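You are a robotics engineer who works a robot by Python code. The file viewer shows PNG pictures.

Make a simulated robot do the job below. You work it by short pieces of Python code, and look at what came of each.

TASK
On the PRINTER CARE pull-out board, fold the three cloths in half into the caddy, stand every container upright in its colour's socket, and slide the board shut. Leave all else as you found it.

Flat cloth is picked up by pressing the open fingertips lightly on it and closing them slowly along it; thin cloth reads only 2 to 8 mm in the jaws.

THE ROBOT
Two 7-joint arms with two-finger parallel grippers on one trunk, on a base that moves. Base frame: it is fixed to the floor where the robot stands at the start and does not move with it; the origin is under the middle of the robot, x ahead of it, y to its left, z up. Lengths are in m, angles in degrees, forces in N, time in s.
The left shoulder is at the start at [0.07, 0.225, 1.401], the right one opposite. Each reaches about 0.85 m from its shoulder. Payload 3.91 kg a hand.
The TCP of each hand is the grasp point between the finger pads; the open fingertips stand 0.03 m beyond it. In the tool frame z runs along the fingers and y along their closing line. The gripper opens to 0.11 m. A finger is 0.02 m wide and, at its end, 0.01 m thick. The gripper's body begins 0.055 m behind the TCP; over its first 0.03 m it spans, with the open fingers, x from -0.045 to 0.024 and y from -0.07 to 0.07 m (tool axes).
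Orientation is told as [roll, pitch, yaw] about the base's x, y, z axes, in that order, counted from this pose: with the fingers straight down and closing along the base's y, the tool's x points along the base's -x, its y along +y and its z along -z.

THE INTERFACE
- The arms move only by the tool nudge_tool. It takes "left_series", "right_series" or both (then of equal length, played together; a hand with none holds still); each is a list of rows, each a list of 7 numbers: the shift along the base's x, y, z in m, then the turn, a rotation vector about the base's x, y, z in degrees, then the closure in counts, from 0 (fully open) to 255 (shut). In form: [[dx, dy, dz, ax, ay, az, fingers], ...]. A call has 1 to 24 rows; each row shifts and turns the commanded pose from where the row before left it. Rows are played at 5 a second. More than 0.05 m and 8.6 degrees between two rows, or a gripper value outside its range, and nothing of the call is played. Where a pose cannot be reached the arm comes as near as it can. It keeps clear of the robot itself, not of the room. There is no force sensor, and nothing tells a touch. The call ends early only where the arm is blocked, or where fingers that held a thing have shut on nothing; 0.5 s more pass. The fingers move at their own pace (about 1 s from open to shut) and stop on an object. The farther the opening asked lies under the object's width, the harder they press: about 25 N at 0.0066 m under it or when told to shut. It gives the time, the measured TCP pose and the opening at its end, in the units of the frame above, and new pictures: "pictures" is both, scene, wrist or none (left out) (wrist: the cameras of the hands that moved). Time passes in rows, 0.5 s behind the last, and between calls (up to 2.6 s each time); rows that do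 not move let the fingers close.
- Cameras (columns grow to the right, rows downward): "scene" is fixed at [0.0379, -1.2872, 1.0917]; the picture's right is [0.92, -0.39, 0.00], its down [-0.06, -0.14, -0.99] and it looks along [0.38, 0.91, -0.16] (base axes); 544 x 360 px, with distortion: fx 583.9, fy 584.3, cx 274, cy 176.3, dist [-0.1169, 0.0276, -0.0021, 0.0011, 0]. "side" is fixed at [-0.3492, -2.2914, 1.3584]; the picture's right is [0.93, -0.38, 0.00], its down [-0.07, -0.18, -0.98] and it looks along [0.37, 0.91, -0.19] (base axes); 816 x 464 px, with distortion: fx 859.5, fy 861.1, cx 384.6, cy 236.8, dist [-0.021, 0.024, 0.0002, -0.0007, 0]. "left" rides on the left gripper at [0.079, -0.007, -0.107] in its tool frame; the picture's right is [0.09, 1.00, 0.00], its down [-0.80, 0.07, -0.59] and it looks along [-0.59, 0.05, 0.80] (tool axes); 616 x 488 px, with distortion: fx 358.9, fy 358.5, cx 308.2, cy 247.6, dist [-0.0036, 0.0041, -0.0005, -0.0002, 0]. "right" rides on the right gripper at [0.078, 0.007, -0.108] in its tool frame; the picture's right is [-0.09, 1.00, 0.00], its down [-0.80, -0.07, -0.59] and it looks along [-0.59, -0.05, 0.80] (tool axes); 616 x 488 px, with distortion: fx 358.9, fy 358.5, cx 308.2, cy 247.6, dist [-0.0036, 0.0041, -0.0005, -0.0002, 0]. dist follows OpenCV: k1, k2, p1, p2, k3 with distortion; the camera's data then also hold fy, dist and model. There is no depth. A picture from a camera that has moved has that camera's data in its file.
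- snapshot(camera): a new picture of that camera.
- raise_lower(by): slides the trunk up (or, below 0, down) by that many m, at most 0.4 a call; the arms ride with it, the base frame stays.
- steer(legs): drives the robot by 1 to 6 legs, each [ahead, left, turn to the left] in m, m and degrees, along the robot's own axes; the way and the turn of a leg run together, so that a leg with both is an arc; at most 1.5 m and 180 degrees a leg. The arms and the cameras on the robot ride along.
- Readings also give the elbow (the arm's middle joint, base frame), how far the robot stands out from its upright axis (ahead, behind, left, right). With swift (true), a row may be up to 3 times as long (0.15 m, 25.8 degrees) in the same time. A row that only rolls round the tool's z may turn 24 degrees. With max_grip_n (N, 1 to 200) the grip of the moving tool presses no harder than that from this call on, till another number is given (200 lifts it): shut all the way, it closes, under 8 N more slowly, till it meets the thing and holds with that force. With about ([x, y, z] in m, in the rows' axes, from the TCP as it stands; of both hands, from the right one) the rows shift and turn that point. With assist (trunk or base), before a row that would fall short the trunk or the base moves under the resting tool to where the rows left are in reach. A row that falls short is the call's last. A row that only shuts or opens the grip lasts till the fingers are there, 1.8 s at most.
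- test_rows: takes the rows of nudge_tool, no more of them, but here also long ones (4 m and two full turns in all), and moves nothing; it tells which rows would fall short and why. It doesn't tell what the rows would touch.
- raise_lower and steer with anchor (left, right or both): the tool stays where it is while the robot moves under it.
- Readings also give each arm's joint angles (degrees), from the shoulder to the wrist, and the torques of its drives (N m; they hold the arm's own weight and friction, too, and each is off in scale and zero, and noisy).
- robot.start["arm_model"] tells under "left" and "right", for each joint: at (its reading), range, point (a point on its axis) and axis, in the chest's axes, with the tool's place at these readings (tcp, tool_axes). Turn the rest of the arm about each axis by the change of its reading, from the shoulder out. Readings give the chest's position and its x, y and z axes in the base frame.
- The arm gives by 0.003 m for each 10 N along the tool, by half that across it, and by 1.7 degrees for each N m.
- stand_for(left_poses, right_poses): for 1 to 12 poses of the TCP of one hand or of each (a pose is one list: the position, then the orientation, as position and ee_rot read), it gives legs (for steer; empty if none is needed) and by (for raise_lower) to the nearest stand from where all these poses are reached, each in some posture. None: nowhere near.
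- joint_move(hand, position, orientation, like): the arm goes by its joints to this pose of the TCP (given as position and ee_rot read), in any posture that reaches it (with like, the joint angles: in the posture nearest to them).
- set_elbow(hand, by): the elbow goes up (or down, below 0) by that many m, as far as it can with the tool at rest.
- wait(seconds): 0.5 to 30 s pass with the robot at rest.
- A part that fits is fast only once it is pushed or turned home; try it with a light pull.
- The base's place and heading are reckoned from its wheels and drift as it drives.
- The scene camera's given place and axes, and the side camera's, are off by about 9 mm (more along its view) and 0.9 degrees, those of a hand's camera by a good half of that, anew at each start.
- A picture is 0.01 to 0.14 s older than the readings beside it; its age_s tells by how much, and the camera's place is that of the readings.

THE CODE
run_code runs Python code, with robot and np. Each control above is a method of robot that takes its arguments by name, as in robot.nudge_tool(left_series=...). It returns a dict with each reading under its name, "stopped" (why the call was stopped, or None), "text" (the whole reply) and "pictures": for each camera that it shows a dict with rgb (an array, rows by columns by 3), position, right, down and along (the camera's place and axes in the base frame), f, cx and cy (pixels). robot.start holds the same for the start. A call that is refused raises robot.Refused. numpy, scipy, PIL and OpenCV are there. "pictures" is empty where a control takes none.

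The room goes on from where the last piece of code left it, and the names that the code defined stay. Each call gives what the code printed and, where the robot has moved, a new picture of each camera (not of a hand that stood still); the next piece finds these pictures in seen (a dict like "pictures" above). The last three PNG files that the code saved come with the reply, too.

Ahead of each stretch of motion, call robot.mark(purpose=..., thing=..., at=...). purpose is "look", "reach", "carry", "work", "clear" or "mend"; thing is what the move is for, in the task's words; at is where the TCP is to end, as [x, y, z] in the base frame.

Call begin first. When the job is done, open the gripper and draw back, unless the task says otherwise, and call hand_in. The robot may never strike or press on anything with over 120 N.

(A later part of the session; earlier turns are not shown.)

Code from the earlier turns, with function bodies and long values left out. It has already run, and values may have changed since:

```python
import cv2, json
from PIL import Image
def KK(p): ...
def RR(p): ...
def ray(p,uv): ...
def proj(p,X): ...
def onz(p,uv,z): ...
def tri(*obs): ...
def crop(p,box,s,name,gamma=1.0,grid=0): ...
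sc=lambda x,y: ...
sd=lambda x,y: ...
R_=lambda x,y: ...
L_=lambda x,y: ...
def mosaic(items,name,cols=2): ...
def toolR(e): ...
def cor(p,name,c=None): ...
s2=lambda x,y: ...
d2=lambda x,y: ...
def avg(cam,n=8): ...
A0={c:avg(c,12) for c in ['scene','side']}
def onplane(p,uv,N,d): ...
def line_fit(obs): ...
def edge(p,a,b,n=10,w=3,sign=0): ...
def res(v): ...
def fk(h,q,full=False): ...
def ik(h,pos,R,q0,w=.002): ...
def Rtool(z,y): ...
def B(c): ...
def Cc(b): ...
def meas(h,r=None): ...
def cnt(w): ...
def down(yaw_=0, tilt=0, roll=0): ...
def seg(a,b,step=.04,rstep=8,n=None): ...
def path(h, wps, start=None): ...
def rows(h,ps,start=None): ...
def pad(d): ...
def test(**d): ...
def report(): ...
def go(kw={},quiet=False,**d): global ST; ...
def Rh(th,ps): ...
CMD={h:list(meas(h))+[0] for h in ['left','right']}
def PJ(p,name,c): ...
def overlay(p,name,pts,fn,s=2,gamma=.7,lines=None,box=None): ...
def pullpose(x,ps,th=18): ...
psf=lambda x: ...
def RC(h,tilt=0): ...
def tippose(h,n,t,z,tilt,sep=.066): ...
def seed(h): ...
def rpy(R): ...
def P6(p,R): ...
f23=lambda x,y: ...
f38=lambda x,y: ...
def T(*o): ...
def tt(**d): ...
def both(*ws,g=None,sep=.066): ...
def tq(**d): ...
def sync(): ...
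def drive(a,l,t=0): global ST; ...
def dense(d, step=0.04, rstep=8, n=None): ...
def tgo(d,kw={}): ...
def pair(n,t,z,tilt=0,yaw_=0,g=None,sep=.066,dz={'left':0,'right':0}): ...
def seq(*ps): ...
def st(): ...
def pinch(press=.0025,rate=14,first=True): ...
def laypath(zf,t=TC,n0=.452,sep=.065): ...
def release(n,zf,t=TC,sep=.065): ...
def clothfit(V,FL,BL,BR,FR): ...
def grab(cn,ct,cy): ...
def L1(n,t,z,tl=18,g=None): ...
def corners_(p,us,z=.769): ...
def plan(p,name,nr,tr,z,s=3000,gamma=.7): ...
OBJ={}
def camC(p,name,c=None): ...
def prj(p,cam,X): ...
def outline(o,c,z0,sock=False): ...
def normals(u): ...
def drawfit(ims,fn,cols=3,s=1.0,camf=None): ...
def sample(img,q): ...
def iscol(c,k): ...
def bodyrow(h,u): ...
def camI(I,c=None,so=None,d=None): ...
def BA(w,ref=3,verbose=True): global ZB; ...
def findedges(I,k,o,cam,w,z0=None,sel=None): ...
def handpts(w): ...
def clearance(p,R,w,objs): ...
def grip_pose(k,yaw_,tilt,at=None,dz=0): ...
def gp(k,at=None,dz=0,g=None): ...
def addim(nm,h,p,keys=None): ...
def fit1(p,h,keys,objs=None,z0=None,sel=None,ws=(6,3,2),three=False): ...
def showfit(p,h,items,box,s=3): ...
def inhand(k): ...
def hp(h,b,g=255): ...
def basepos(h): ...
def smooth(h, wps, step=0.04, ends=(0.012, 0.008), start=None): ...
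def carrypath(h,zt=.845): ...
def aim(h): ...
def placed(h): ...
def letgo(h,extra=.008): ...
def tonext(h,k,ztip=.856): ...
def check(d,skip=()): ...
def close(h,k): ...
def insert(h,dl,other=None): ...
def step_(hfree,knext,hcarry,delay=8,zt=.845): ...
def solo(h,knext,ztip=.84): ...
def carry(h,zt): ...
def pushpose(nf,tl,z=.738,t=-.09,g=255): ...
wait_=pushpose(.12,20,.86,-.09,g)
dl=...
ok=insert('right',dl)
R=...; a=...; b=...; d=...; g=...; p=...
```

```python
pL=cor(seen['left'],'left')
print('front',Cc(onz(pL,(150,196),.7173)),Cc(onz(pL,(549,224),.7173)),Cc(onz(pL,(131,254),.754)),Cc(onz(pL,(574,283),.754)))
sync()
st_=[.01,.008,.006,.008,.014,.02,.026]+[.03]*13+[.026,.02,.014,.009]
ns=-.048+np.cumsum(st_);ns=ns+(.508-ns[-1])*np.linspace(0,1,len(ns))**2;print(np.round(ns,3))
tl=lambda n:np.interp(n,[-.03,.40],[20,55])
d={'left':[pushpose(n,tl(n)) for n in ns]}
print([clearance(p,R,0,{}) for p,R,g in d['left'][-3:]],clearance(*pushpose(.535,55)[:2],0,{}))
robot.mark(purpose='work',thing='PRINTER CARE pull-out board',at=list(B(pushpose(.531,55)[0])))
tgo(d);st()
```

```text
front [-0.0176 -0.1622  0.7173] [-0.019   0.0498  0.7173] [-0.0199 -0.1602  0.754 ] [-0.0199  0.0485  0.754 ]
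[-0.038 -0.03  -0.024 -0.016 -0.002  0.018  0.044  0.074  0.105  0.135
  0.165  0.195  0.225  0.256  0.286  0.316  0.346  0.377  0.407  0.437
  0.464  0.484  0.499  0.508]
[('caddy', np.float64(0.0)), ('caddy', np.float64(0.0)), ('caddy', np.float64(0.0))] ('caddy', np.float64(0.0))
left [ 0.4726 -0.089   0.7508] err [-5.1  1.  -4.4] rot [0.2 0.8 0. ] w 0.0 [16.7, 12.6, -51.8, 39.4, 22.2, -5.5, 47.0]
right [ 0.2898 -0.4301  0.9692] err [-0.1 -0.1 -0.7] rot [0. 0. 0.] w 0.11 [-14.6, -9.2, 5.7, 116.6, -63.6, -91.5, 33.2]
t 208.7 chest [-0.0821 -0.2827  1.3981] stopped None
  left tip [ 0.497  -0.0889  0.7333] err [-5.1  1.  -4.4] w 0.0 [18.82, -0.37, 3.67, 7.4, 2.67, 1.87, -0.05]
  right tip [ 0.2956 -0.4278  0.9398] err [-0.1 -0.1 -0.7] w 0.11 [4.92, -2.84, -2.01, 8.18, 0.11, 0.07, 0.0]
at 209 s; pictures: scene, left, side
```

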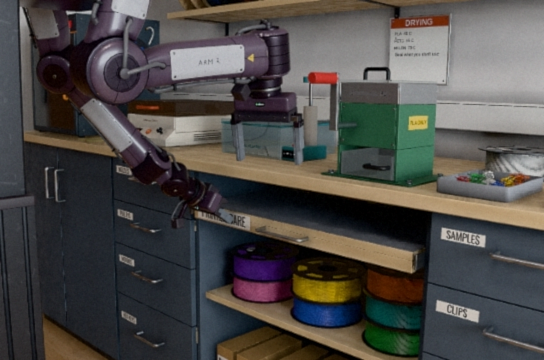

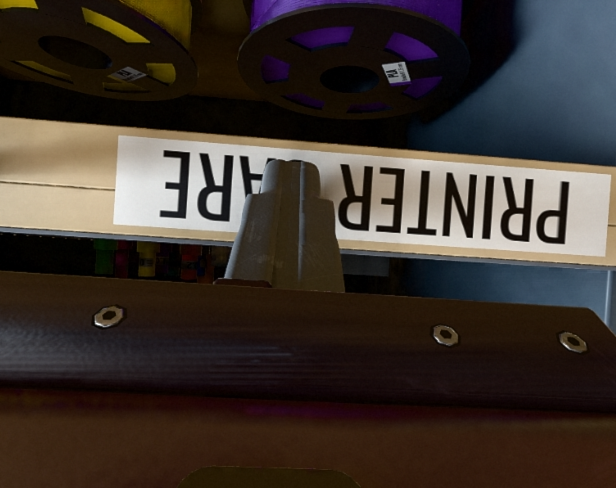

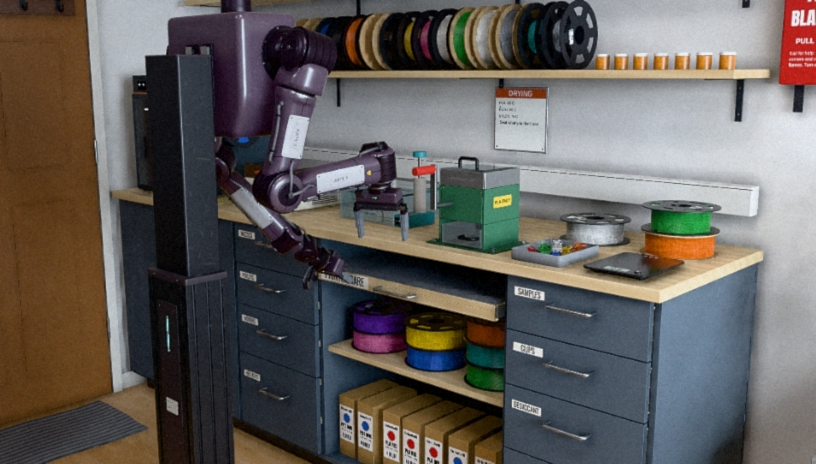

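```python
def front(p):
    pc=cor(p,'left');a=np.asarray(p['rgb'],float)
    return a
def cmp_start(name):
    A={c:avg(c,8) for c in ['scene','side']}
    mosaic([(A0['scene'],(250,205,440,285),6,.7,0),(A['scene'],(250,205,440,285),6,.7,0)],name,1)
    out=[]
    for c,box in [('scene',(258,220,322,244)),('side',(378,280,428,300))]:
        g0=A0[c]['rgb'].mean(2).astype(np.float32);g1=A[c]['rgb'].mean(2).astype(np.float32)
        t0=cv2.resize(g0[box[1]:box[3],box[0]:box[2]],None,fx=8,fy=8,interpolation=cv2.INTER_CUBIC)
        t1=cv2.resize(g1[box[1]-8:box[3]+8,box[0]-16:box[2]+16],None,fx=8,fy=8,interpolation=cv2.INTER_CUBIC)
        m=cv2.matchTemplate(t1,t0,cv2.TM_CCOEFF_NORMED);_,mv,_,loc=cv2.minMaxLoc(m)
        du=(PJ(A0[c],c,[[.502,-.286,.735]])-PJ(A0[c],c,[[.501,-.286,.735]]))[0]
        out.append((c,round((loc[0]/8-16)/du[0],1),round(mv,2)))
    print('handle, mm further in than at the start',out)
cmp_start('a.png')
go(left=[pushpose(n,55) for n in [.514,.521,.527,.532,.536]]);st()
cmp_start('a.png')
```

```text
handle, mm further in than at the start [('scene', np.float64(-31.4), 0.98), ('side', np.float64(-30.5), 0.97)]
left [ 0.5037 -0.0895  0.7518] err [-2.   0.5 -3.4] rot [0.1 0.4 0.1] w 0.0 [22.7, 7.6, -50.7, 28.0, 20.0, -1.3, 47.6]
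right [ 0.2905 -0.4304  0.9689] err [ 0.5 -0.3 -1. ] rot [-0.   0.1 -0. ] w 0.11 [-14.6, -9.2, 5.7, 116.6, -63.6, -91.5, 33.2]
t 210.1 chest [-0.0811 -0.283   1.3982] stopped None
  left tip [ 0.5282 -0.0894  0.7344] err [-2.   0.5 -3.4] w 0.0 [17.21, -1.23, 1.62, 5.97, 2.02, 1.31, 0.0]
  right tip [ 0.2962 -0.4281  0.9395] err [ 0.5 -0.3 -1. ] w 0.11 [4.9, -2.58, -1.98, 8.01, 0.04, 0.15, 0.02]
handle, mm further in than at the start [('scene', np.float64(-0.4), 1.0), ('side', np.float64(0.0), 0.99)]
at 210 s; pictures: scene, left, side, a.png
```

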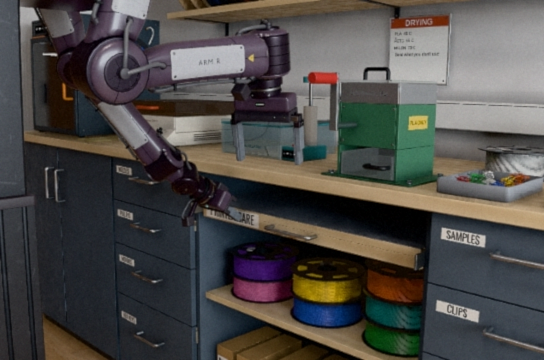

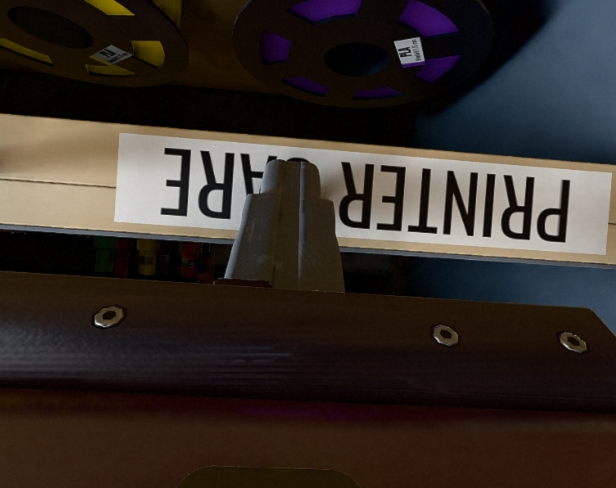

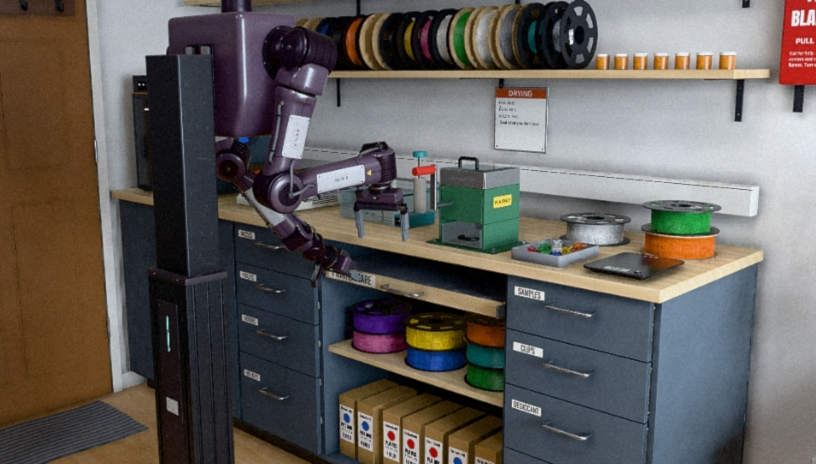

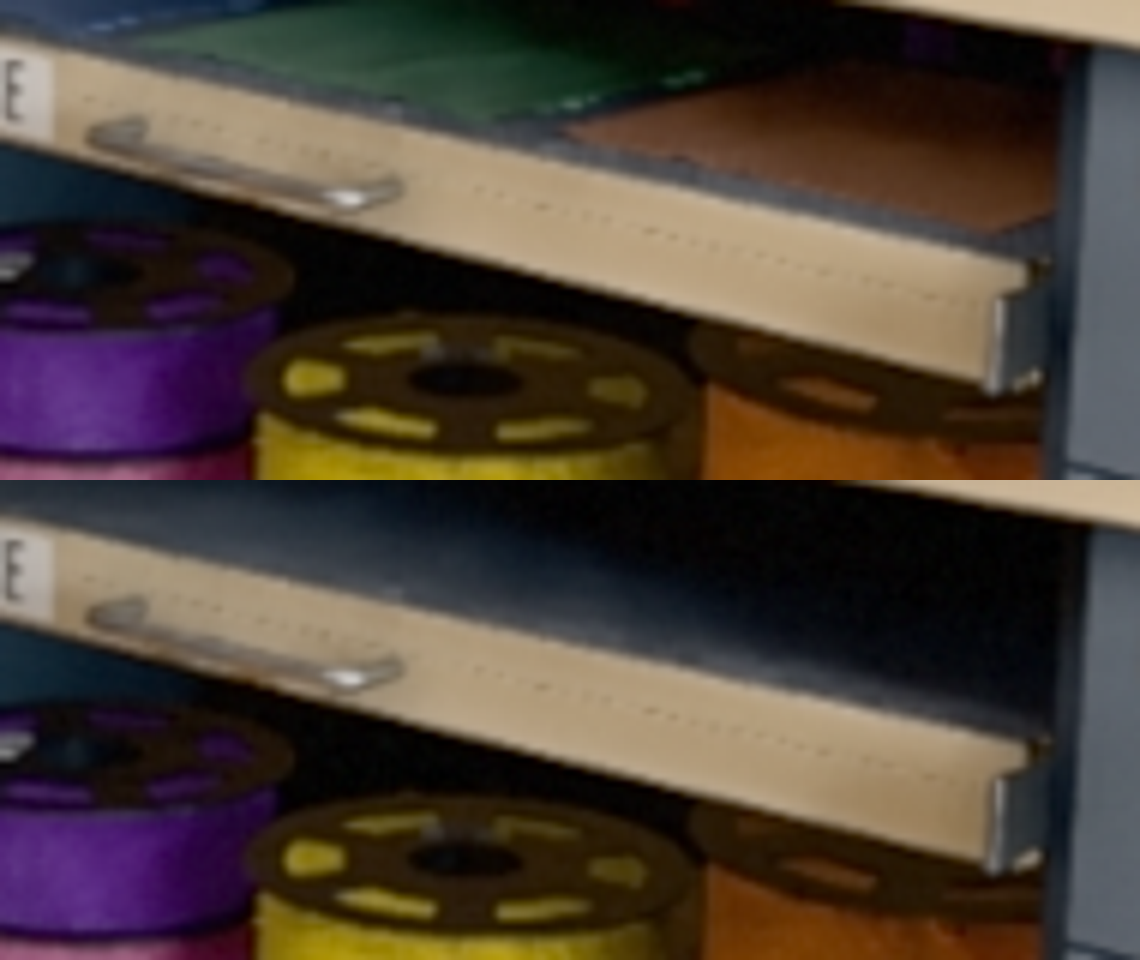

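```python
go(left=[pushpose(n,55) for n in [.540,.543]]);st()
cmp_start('a.png')
VE=avg('left',16);crop(VE,(60,215,420,300),4,'b.png',.4)
```

```text
left [ 0.5038 -0.0895  0.752 ] err [-8.9  0.5 -3.2] rot [0.2 0.5 0.2] w 0.0 [23.8, 6.4, -50.4, 25.3, 19.5, -0.4, 47.7]
right [ 0.2884 -0.4304  0.9697] err [-1.6 -0.3 -0.2] rot [ 0.  -0.1 -0. ] w 0.11 [-14.3, -9.1, 5.7, 116.3, -63.6, -91.5, 33.2]
t 210.9 chest [-0.0858 -0.2833  1.3983] stopped None
  left tip [ 0.5282 -0.0894  0.7346] err [-8.9  0.5 -3.2] w 0.0 [23.69, -1.07, 3.06, 7.0, 2.56, 1.77, -0.02]
  right tip [ 0.2942 -0.428   0.9404] err [-1.6 -0.3 -0.2] w 0.11 [6.04, -2.1, -1.99, 7.36, 0.24, 0.0, -0.01]
handle, mm further in than at the start [('scene', np.float64(-0.4), 1.0), ('side', np.float64(0.0), 0.99)]
at 211 s; pictures: scene, side, a.png, b.png
```

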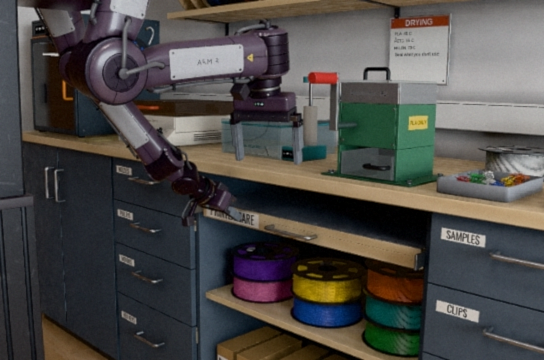

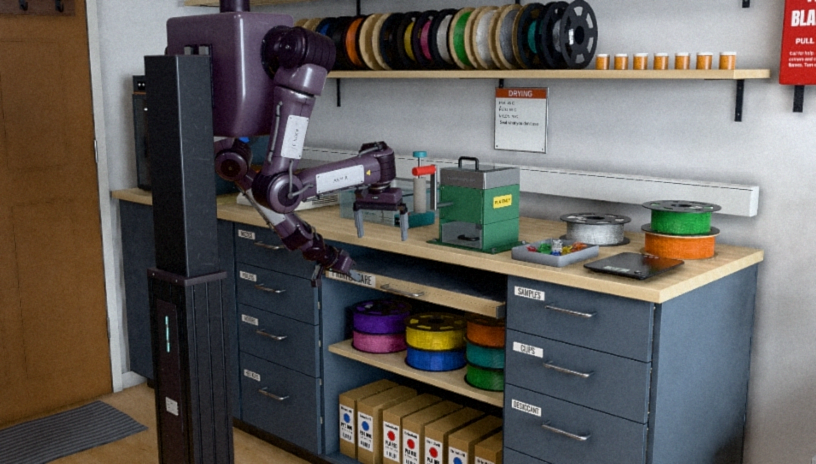

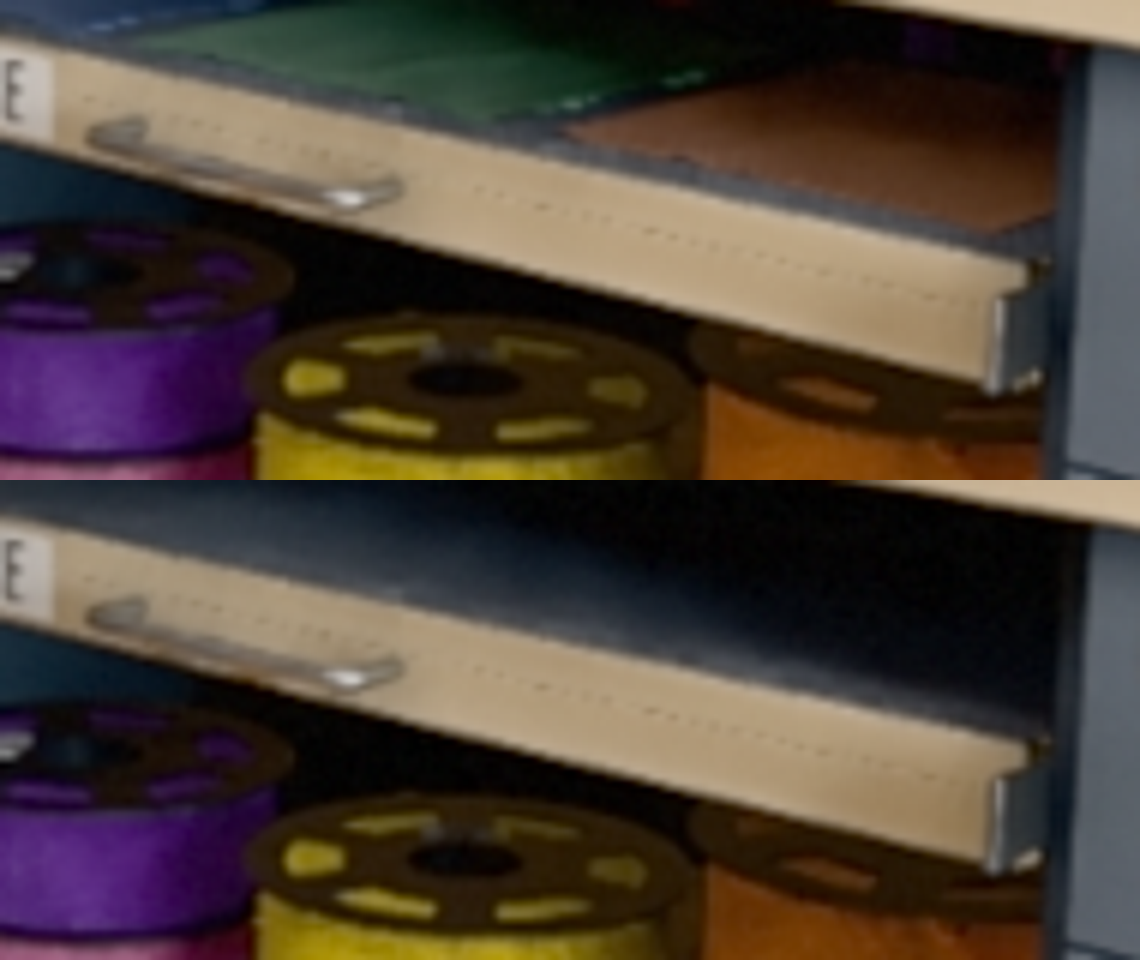

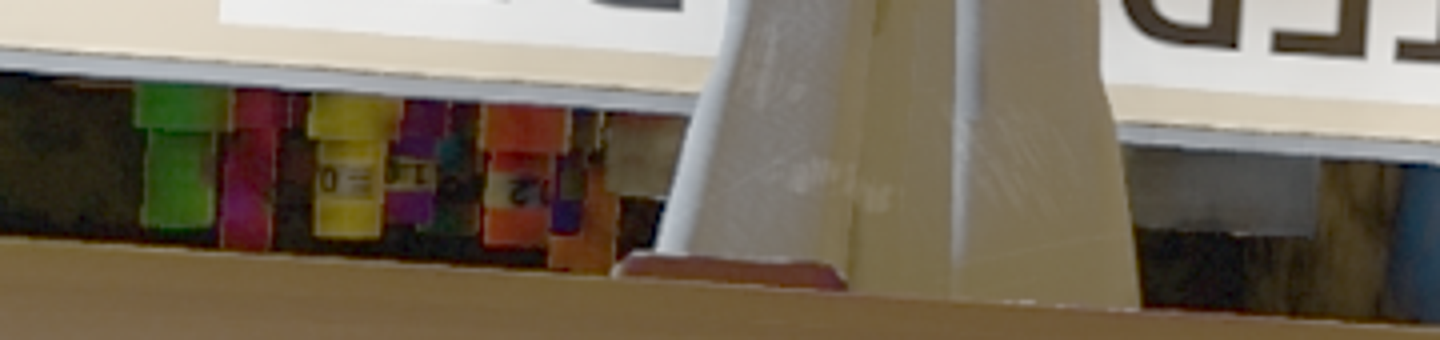

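```python
end=pushpose(.33,35,.83,g=0)
robot.mark(purpose='clear',thing='PRINTER CARE pull-out board',at=list(B(end[0])))
tgo({'left':smooth('left',[pushpose(.49,55,.742),pushpose(.43,50,.77,g=130),end],step=.04)})
cmp_start('a.png')
A={c:avg(c,6) for c in ['side']}
df=np.abs(A['side']['rgb']/A['side']['rgb'].mean()-A0['side']['rgb']/A0['side']['rgb'].mean()).mean(2)
Image.fromarray(np.clip(df*400,0,255).astype(np.uint8)).save('b.png')
```

```text
left [ 0.3046 -0.0899  0.8544] err [ 0.   0.1 -0.2] rot [ 0.  -0.2  0.1] w 0.11 [-8.8, 42.6, -47.7, 103.3, 15.4, -44.9, 48.8]
right [ 0.2898 -0.43    0.9692] err [-0.2  0.1 -0.7] rot [0. 0. 0.] w 0.11 [-14.5, -8.9, 5.6, 116.4, -63.6, -91.3, 33.4]
t 213.3 chest [-0.0827 -0.2825  1.3989] stopped None
handle, mm further in than at the start [('scene', np.float64(-0.9), 0.99), ('side', np.float64(0.0), 0.99)]
at 213 s; pictures: scene, left, side, a.png, b.png
```

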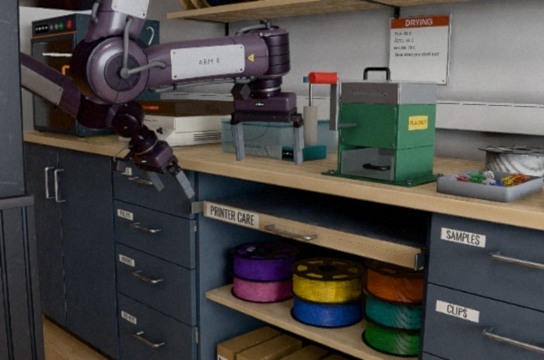

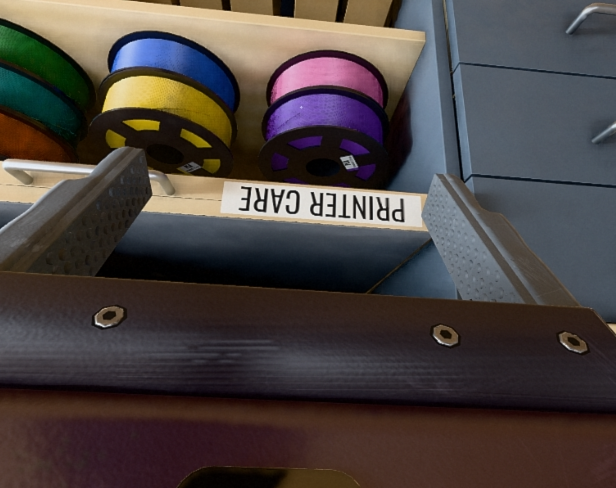

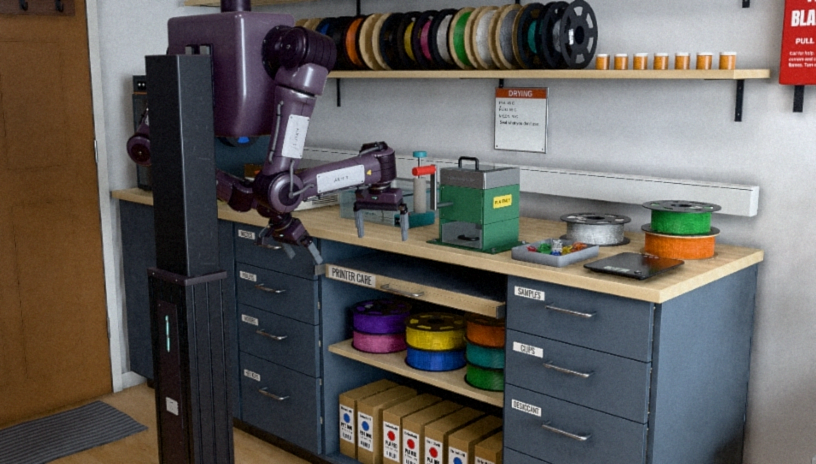

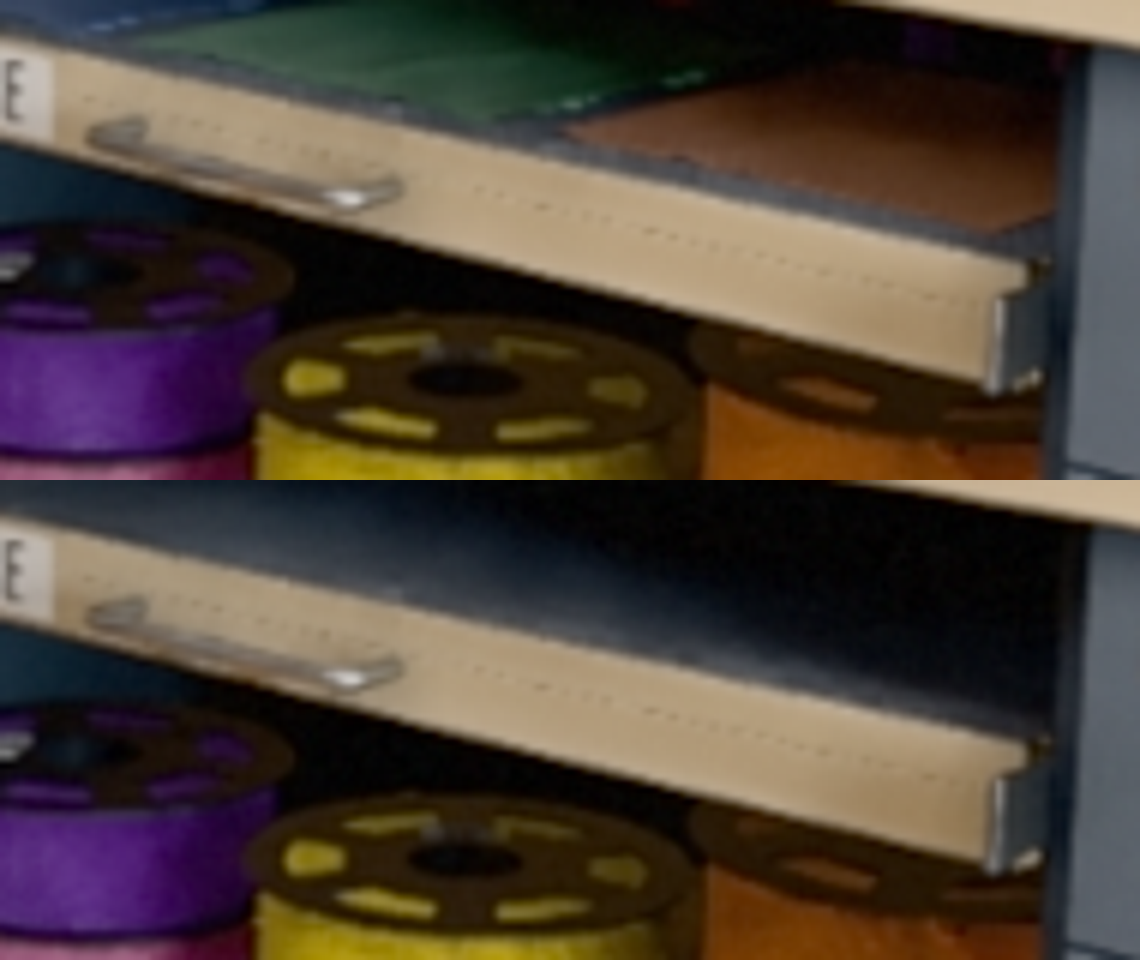

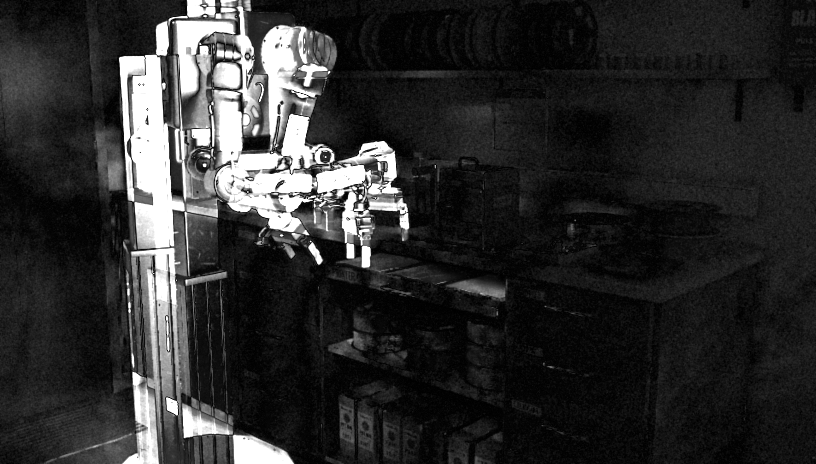

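Request:
hand_in()

```text
Handed in.
```

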